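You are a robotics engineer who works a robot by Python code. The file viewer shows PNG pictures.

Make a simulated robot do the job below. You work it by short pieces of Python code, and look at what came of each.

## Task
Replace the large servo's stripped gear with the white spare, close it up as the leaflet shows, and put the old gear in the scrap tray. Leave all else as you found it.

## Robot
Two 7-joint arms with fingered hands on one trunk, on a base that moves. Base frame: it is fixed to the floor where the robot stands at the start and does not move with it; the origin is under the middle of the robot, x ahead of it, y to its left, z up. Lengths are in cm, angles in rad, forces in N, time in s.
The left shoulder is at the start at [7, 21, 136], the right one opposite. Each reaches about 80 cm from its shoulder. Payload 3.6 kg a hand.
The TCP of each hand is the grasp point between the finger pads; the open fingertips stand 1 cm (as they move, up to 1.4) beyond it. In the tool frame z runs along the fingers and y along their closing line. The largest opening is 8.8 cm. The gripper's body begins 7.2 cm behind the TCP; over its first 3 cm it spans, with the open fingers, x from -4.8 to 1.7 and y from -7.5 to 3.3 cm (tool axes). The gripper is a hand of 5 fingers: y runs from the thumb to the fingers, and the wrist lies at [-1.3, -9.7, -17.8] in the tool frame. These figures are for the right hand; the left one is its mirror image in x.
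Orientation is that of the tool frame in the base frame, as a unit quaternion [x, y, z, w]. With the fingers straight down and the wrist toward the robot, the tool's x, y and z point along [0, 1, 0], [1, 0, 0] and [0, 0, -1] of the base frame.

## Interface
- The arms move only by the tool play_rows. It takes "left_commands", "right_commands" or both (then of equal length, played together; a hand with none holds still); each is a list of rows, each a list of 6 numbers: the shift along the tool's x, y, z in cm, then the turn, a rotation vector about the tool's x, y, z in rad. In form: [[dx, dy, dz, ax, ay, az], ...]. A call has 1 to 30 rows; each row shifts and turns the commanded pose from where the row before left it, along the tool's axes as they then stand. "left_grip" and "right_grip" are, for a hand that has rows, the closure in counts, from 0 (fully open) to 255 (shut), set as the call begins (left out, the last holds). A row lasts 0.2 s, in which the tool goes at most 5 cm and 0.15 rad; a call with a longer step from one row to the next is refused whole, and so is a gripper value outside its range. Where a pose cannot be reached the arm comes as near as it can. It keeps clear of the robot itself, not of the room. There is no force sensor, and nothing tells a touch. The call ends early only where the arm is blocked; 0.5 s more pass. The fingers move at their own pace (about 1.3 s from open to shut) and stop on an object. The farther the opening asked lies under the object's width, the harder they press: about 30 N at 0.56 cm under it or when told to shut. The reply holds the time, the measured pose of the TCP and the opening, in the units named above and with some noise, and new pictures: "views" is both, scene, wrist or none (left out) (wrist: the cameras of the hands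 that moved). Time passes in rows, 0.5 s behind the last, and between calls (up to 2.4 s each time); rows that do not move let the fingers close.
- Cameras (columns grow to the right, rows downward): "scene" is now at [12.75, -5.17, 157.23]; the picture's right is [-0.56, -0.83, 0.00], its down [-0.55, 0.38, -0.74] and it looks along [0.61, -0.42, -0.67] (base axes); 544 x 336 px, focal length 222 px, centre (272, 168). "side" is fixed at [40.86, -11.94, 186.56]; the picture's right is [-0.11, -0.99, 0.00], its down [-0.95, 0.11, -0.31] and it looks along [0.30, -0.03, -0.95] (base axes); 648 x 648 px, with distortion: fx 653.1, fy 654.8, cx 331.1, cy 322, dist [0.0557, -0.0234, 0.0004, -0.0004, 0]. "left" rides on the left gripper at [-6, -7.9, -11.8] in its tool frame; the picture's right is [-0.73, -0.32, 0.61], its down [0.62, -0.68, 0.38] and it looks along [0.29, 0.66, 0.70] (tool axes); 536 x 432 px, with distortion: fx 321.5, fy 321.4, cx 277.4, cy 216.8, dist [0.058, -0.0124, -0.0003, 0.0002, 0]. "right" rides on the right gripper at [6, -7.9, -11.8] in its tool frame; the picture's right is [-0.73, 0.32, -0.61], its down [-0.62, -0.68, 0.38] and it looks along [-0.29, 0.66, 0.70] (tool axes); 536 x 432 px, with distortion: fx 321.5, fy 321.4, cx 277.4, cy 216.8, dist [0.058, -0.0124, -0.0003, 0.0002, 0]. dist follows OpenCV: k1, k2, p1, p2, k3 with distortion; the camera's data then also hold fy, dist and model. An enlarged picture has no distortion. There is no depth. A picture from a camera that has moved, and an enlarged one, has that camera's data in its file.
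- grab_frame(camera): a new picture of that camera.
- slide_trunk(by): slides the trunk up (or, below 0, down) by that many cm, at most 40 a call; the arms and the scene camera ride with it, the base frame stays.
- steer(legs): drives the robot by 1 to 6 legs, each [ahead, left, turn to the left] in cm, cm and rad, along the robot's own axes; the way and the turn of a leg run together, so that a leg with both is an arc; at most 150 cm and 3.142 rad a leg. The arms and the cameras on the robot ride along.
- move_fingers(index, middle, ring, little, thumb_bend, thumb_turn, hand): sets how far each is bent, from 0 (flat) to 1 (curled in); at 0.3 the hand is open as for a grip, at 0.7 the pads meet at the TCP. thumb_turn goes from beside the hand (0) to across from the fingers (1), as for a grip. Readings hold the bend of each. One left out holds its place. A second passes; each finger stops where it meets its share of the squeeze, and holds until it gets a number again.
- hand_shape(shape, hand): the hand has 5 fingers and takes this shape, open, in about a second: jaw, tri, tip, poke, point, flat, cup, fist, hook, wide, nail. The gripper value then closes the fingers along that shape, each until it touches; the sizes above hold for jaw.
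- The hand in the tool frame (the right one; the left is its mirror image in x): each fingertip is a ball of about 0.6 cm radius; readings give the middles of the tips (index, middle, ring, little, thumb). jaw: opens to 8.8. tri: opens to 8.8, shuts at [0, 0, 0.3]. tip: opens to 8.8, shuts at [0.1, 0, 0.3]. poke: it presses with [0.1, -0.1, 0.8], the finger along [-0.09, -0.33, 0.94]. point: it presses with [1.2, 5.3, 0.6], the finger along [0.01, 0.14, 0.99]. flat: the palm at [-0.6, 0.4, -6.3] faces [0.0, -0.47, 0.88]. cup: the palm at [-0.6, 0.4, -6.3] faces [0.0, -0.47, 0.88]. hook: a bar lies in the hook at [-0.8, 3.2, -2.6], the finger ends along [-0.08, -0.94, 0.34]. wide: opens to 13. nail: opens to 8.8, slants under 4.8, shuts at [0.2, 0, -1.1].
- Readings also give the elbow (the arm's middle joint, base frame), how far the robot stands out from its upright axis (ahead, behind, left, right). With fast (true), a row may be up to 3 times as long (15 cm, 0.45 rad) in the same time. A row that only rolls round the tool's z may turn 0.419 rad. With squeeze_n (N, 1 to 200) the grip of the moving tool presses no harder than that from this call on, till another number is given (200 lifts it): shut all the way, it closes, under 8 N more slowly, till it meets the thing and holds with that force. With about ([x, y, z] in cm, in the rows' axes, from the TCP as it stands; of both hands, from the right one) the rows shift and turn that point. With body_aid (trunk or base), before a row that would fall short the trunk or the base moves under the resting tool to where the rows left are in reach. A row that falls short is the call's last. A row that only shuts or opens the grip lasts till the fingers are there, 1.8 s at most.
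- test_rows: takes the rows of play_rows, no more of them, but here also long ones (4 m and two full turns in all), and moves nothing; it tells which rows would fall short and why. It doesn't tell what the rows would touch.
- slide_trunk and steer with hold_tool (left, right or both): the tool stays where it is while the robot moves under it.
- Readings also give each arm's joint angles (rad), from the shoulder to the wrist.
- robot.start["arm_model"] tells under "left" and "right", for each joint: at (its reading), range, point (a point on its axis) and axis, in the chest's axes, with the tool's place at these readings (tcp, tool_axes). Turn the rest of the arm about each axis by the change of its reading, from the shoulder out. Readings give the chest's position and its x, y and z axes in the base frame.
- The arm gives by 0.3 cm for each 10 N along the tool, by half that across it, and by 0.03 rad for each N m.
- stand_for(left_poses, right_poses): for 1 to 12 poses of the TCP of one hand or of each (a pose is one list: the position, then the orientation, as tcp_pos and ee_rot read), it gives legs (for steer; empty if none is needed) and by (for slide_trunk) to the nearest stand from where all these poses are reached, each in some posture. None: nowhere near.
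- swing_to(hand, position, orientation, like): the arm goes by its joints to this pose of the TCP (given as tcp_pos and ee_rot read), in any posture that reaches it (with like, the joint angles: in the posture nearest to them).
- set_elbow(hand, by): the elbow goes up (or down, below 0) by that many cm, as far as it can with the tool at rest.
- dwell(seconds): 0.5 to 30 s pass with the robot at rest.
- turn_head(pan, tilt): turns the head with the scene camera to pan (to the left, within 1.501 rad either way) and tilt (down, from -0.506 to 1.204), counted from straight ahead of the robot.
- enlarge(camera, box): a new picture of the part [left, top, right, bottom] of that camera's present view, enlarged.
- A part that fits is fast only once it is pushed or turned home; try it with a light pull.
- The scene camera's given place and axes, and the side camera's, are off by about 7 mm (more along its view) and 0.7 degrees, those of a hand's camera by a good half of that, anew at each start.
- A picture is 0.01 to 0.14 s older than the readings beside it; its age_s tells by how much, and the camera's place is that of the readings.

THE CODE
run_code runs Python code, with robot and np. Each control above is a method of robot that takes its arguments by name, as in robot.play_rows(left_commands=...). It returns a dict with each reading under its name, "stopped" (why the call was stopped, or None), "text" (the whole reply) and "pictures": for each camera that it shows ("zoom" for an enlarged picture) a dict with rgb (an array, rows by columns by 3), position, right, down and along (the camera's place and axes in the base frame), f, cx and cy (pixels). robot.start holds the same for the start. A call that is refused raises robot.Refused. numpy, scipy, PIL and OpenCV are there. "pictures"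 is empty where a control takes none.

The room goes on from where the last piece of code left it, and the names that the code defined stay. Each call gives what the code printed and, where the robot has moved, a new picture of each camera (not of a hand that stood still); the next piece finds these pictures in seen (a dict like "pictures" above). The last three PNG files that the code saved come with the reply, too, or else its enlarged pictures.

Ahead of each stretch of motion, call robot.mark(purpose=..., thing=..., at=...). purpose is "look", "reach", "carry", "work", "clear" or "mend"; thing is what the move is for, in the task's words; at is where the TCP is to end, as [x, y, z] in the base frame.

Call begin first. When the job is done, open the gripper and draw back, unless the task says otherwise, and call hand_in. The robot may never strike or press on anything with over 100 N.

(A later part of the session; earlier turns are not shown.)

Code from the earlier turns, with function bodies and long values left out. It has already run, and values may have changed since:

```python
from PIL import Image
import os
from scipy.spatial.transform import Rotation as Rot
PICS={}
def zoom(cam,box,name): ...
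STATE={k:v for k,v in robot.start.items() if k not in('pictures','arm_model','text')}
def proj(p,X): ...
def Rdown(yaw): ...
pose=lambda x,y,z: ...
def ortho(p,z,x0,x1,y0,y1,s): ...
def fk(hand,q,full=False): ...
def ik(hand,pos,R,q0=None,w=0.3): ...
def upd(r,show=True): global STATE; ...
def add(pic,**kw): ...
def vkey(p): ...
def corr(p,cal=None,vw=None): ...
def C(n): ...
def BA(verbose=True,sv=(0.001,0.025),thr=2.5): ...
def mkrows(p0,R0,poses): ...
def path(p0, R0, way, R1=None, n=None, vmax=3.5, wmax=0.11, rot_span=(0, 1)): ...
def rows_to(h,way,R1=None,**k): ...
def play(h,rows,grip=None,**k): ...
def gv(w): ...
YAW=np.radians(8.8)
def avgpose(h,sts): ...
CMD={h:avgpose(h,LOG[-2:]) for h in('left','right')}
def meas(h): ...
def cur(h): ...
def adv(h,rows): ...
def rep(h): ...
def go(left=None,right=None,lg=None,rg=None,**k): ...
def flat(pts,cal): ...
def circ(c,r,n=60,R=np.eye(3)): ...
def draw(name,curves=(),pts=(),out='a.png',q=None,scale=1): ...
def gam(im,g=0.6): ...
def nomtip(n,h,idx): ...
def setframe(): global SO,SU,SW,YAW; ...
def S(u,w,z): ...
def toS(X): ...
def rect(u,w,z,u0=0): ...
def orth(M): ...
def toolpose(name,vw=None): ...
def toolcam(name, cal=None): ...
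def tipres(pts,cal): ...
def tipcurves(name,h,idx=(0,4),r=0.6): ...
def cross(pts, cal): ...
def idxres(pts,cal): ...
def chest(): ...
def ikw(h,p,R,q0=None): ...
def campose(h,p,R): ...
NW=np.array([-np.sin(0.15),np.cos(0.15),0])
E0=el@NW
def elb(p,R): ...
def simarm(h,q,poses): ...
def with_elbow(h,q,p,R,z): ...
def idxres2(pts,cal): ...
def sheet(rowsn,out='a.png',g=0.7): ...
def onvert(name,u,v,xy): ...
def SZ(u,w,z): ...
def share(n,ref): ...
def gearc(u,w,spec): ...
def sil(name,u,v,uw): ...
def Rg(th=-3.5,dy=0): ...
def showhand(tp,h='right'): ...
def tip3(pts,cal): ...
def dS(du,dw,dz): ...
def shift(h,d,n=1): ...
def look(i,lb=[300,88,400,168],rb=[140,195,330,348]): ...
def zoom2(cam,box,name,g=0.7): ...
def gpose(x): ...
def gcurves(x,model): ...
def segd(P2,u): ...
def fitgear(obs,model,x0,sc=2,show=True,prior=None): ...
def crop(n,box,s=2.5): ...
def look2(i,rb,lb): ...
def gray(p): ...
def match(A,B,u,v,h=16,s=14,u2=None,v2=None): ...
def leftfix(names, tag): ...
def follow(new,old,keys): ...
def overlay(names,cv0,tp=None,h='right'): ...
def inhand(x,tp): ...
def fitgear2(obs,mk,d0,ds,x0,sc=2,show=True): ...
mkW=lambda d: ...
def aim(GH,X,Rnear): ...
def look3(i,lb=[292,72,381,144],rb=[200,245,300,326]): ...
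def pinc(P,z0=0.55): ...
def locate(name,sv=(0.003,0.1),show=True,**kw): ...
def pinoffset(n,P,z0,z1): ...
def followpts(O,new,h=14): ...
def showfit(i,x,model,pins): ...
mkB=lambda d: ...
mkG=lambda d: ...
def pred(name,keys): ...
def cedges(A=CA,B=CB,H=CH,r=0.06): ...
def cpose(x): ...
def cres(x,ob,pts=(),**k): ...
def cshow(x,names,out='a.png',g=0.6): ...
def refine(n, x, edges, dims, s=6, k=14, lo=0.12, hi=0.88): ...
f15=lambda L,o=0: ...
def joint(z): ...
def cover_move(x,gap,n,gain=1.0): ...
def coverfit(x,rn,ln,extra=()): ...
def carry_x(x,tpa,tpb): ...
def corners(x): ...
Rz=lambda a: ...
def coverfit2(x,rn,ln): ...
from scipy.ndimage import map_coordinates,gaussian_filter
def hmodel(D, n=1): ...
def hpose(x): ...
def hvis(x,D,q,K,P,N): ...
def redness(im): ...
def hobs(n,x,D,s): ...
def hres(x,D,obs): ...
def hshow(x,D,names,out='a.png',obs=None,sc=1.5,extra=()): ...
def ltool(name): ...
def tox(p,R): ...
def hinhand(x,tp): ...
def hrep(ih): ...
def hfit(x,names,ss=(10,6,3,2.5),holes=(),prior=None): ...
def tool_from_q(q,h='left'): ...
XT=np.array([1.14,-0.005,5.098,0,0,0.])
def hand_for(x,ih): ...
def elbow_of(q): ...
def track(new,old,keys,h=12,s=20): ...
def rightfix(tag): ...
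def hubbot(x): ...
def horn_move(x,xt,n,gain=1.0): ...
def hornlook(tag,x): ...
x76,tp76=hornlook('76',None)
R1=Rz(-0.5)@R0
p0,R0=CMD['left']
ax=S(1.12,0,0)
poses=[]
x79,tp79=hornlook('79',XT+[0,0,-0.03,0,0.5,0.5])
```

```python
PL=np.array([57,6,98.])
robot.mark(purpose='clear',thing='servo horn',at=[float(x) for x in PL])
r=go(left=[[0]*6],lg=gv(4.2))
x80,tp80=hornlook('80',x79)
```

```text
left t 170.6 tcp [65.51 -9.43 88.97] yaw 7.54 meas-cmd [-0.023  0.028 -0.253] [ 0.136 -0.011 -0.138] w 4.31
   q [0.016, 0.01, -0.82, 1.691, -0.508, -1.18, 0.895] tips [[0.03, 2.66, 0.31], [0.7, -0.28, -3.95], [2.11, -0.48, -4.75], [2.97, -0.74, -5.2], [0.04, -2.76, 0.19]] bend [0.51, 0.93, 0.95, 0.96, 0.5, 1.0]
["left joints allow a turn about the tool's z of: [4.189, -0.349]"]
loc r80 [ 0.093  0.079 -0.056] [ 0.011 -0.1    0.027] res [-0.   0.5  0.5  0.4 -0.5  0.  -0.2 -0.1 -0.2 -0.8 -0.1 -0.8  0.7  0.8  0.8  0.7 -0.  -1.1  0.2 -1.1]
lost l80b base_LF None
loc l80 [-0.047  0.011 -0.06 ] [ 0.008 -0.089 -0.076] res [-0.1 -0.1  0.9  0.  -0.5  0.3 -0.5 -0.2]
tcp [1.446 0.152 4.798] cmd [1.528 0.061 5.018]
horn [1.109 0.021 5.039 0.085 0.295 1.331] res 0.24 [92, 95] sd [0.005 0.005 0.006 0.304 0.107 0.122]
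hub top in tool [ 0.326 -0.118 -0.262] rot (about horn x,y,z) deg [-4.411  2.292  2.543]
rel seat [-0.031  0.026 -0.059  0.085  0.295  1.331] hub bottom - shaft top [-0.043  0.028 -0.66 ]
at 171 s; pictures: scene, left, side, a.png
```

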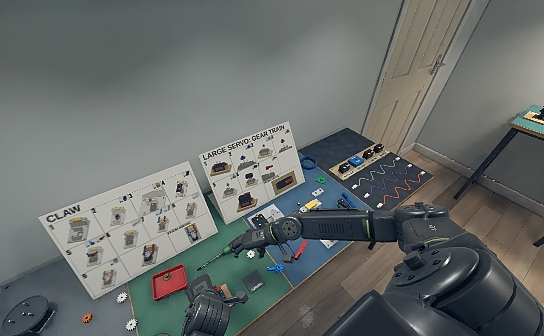

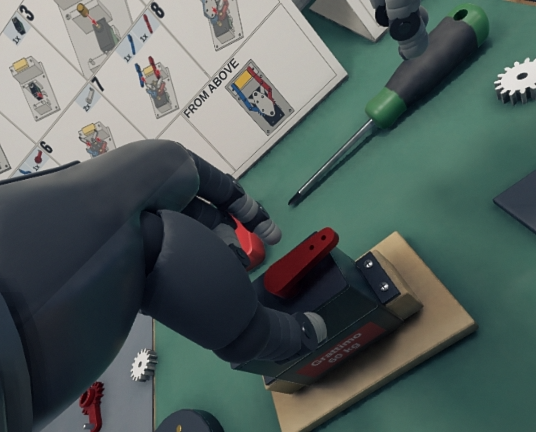

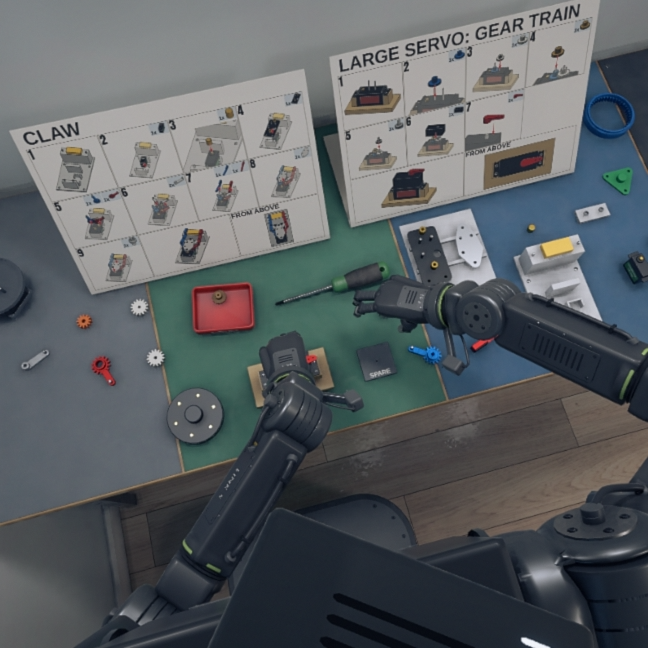

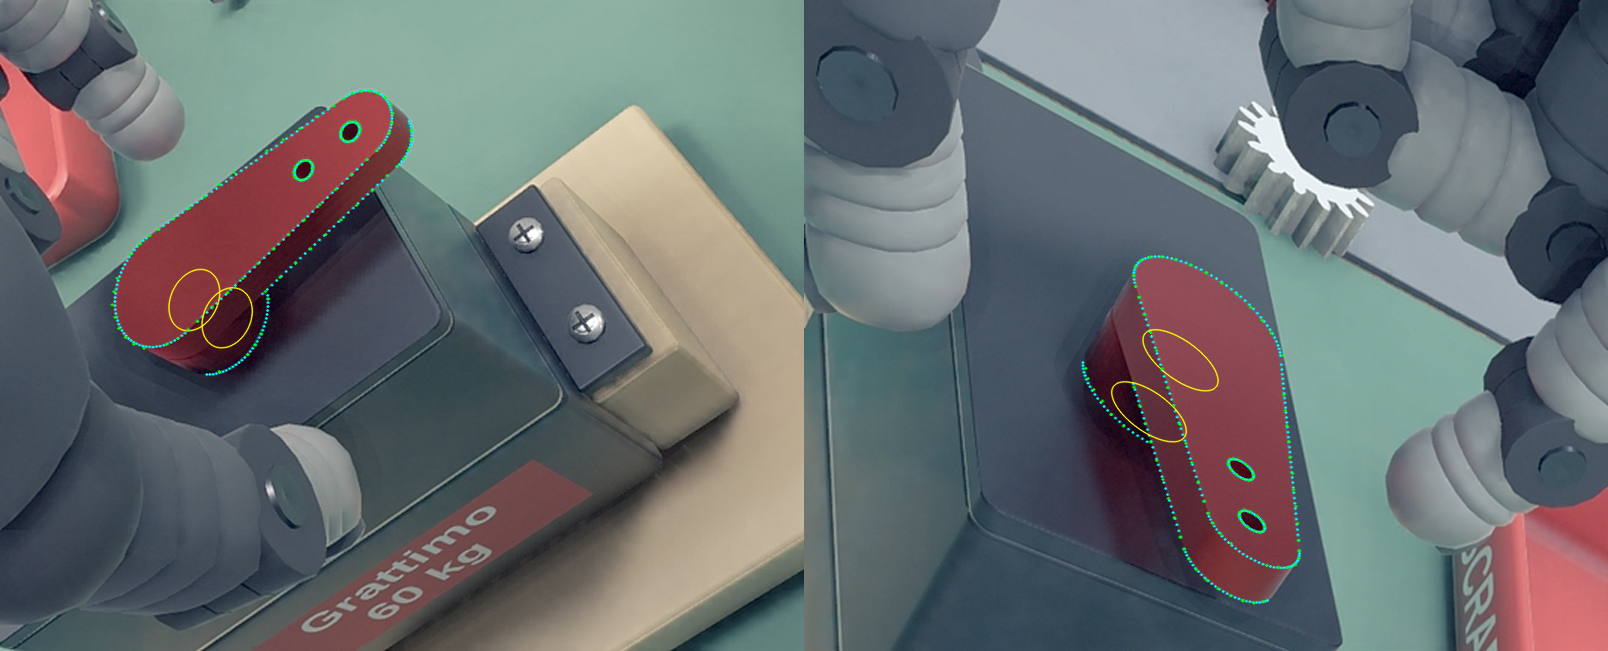

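```python
p0,R0=CMD['left'];RL=Rdown(YAW-np.radians(12))@Rot.from_rotvec([np.radians(-18),0,0]).as_matrix();PL=np.array([60,2,99.])
plL=path(p0,R0,[p0+[0,0,4.5],PL],RL,n=12,rot_span=(0.12,1))
pr,Rr=CMD['right'];PR=np.array([63,-31,99.]);RR=Rdown(np.radians(35))@Rot.from_rotvec([np.radians(-18),0,0]).as_matrix()
plR=path(pr,Rr,[pr+[-1,-1,3],PR],RR,n=12)
rl,rr=mkrows(p0,R0,plL),mkrows(pr,Rr,plR)
t=robot.test_rows(left_commands=rl,right_commands=rr)['text'];print(t[:300])
sl=simarm('left',STATE['left_joint angles'],plL);print([round(float(e@NW-E0),1) for e,q,err in sl],sl[-1][1].round(2),min(q[5] for e,q,err in sl))
sr=simarm('right',STATE['right_joint angles'],plR);print(sr[-1][0].round(1),sr[-1][1].round(2))
if t.startswith('every'):
    r=go(left=rl,right=rr,lg=0,rg=0);print(STATE['left_elbow'])
    zoom('side',[238,320,346,428],'s81')
    Image.fromarray(np.hstack([PICS['s0_servo']['rgb'],PICS['s81']['rgb']])).save('a.png');os.remove('s81.png')
```

```text
every row is in reach
left fingertips at the last pose, as now bent (base frame): [[62.6, 2.0, 99.4], [58.4, 2.9, 102.5], [58.1, 4.3, 103.1], [57.8, 5.3, 103.5], [57.3, 2.2, 97.8]]
right fingertips at the last pose, as now bent (base frame): [[65.6, -28.5, 99.6], [66.4, -29.7, 99.7], [62.6, -34.0, 1
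[-27.1, -27.1, -26.9, -26.0, -24.1, -21.8, -19.5, -17.2, -15.1, -13.5, -12.3, -11.9] [-0.18  0.5  -0.73  2.32 -0.39 -1.09  0.77] -1.2766995714946
[ 29.  -57.2 120.8] [-0.73  0.96  0.04  2.29  0.53 -0.42  0.22]
left t 174.4 tcp [59.9   2.   98.87] yaw -3.13 meas-cmd [-0.1  -0.   -0.13] [0.086 0.166 0.118] w 8.11
   q [-0.185, 0.52, -0.738, 2.318, -0.401, -1.086, 0.799] tips [[0.01, 4.79, 0.17], [0.7, -0.28, -3.95], [2.07, -0.6, -4.6], [2.97, -0.74, -5.2], [0.03, -5.03, 0.16]] bend [0.31, 0.93, 0.95, 0.96, 0.33, 0.97]
right t 174.4 tcp [ 63.11 -30.97  98.84] yaw 34.86 meas-cmd [ 0.11  0.03 -0.16] [ 0.15   0.226 -0.061] w 8.18
   q [-0.721, 1.021, 0.003, 2.276, 0.426, -0.382, 0.36] tips [[0.71, 5.0, 0.22], [-0.72, 5.02, 0.36], [-2.05, -0.6, -4.6], [-3.03, -0.71, -5.21], [0.07, -5.12, 0.11]] bend [0.3, 0.3, 0.95, 0.96, 0.35, 0.98]
["left joints allow a turn about the tool's z of: [4.887, -0.873]", "right joints allow a turn about the tool's z of: [1.396, -0.349]"]
[23.92, 24.01, 108.32]
at 175 s; pictures: scene, right, left, side, a.png
```

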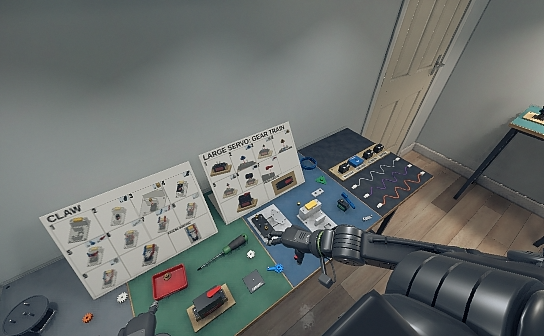

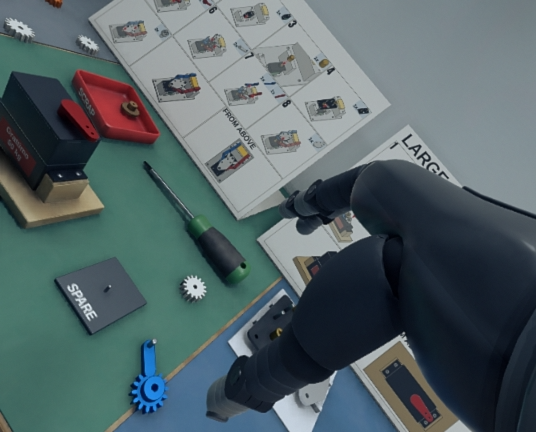

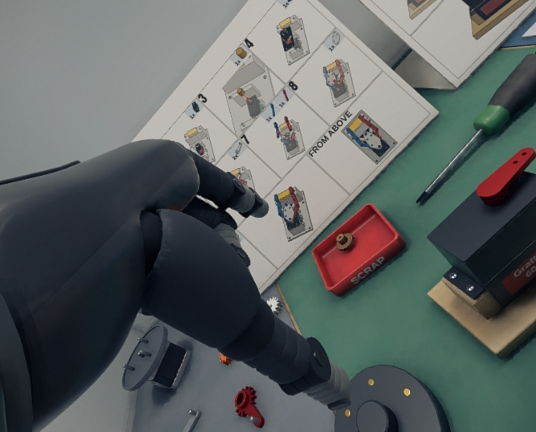

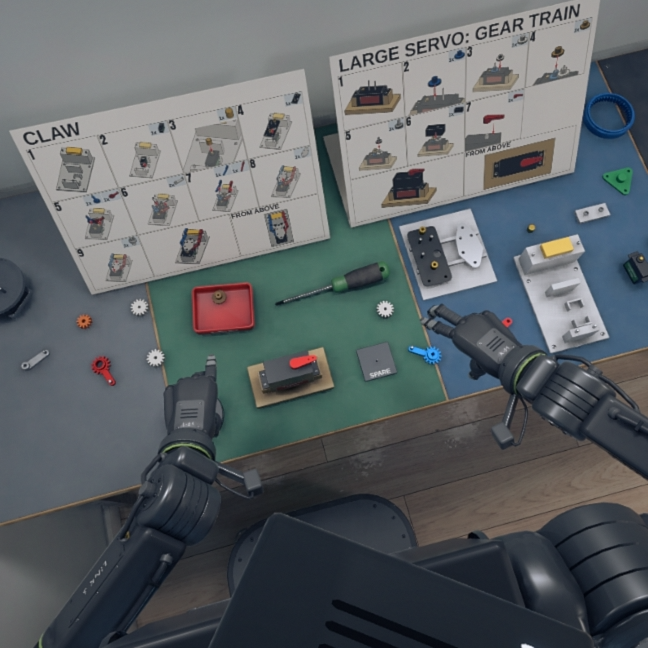

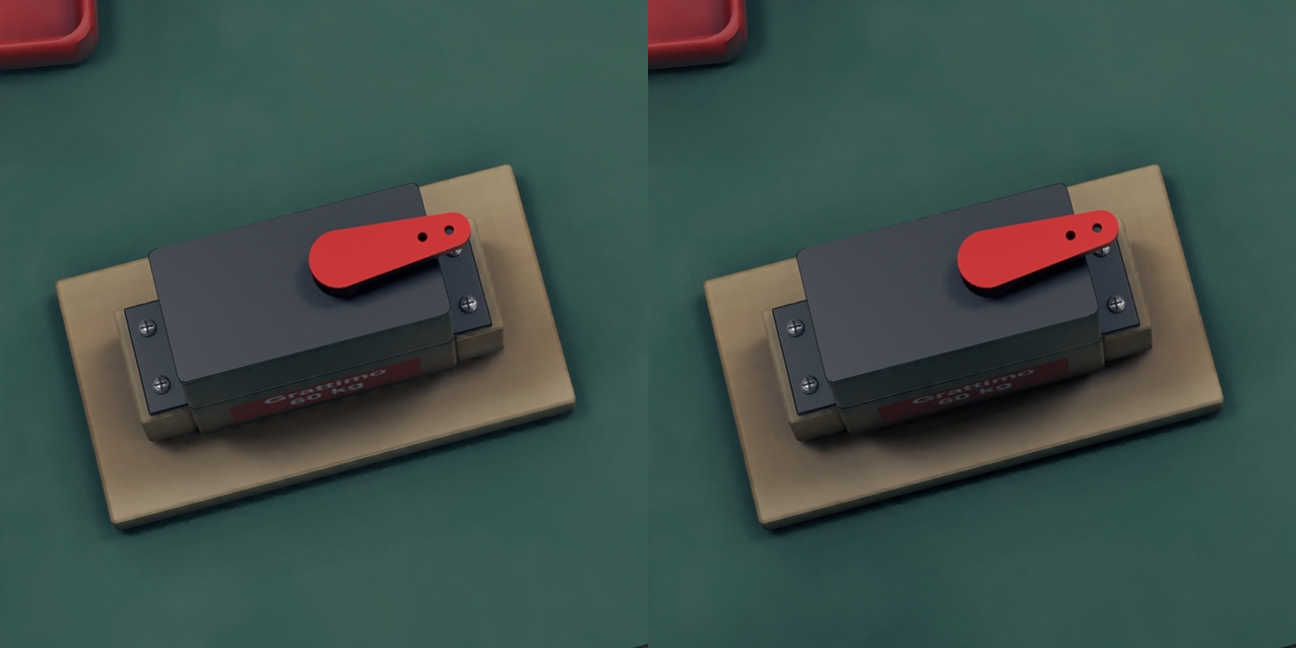

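```python
A=np.asarray(robot.start['pictures']['side']['rgb']);B=np.asarray(robot.grab_frame(camera='side')['pictures']['side']['rgb'])
D=np.clip(np.abs(gaussian_filter(A.astype(float),(1,1,0))-gaussian_filter(B.astype(float),(1,1,0)))*4,0,255).astype(np.uint8)
Image.fromarray(np.hstack([A,B,D])[:520]).save('a.png')
zoom('left',[305,195,415,300],'l82');zoom('right',[0,60,170,235],'r82')
```

```text
at 178 s; pictures: a.png, l82.png, r82.png
```

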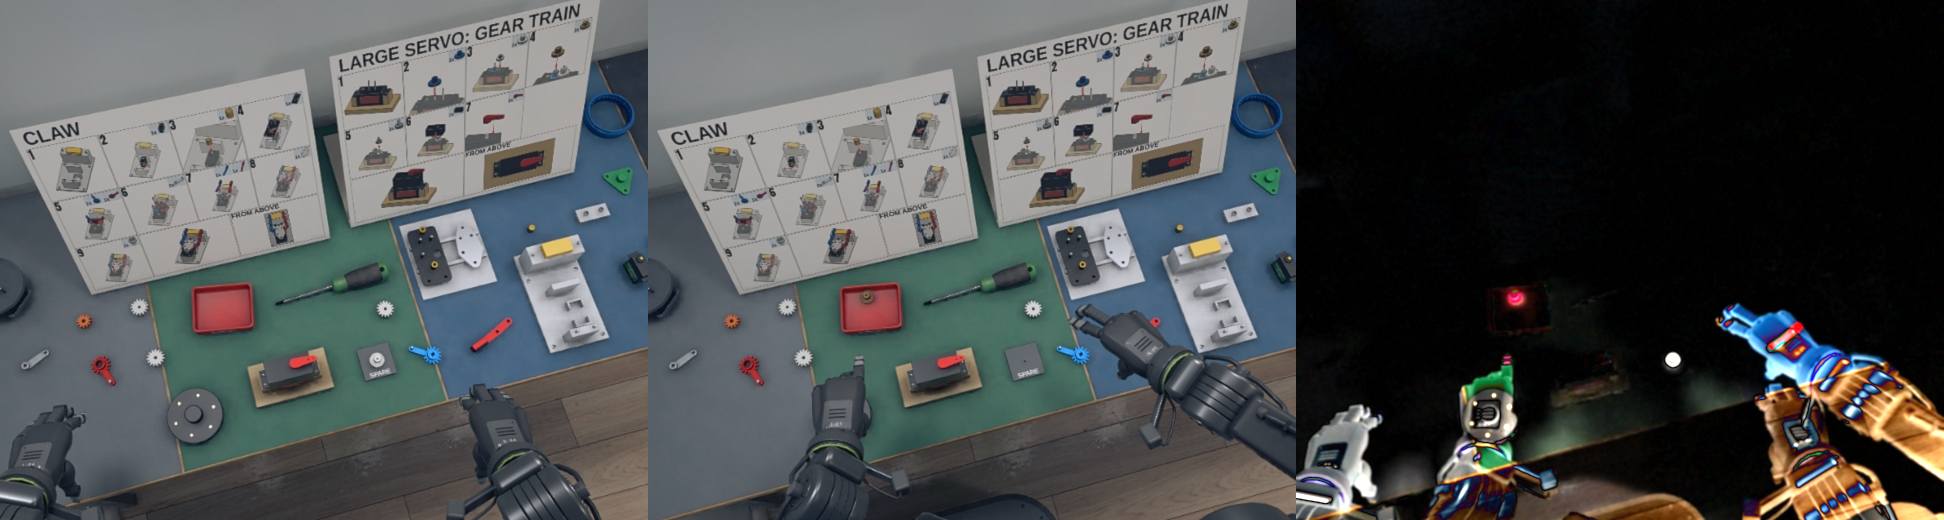

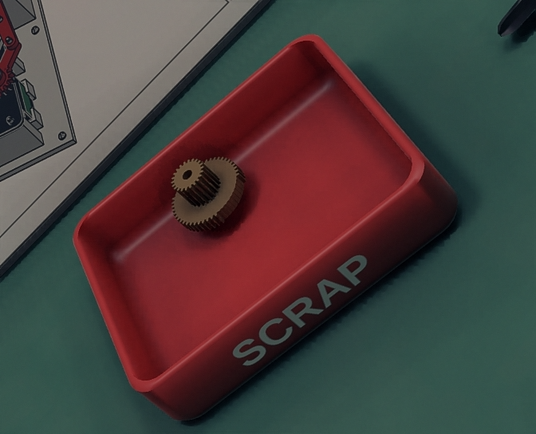

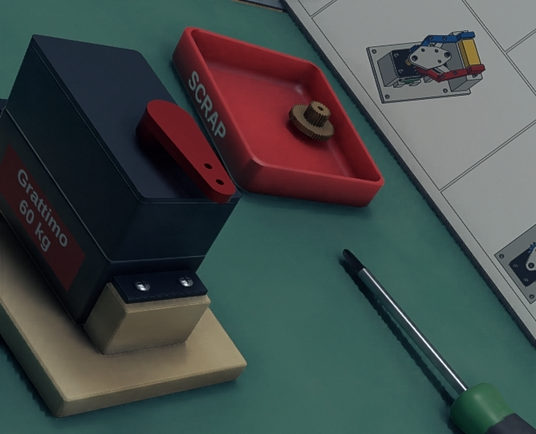

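Request:
hand_in()

```text
Handed in.
```

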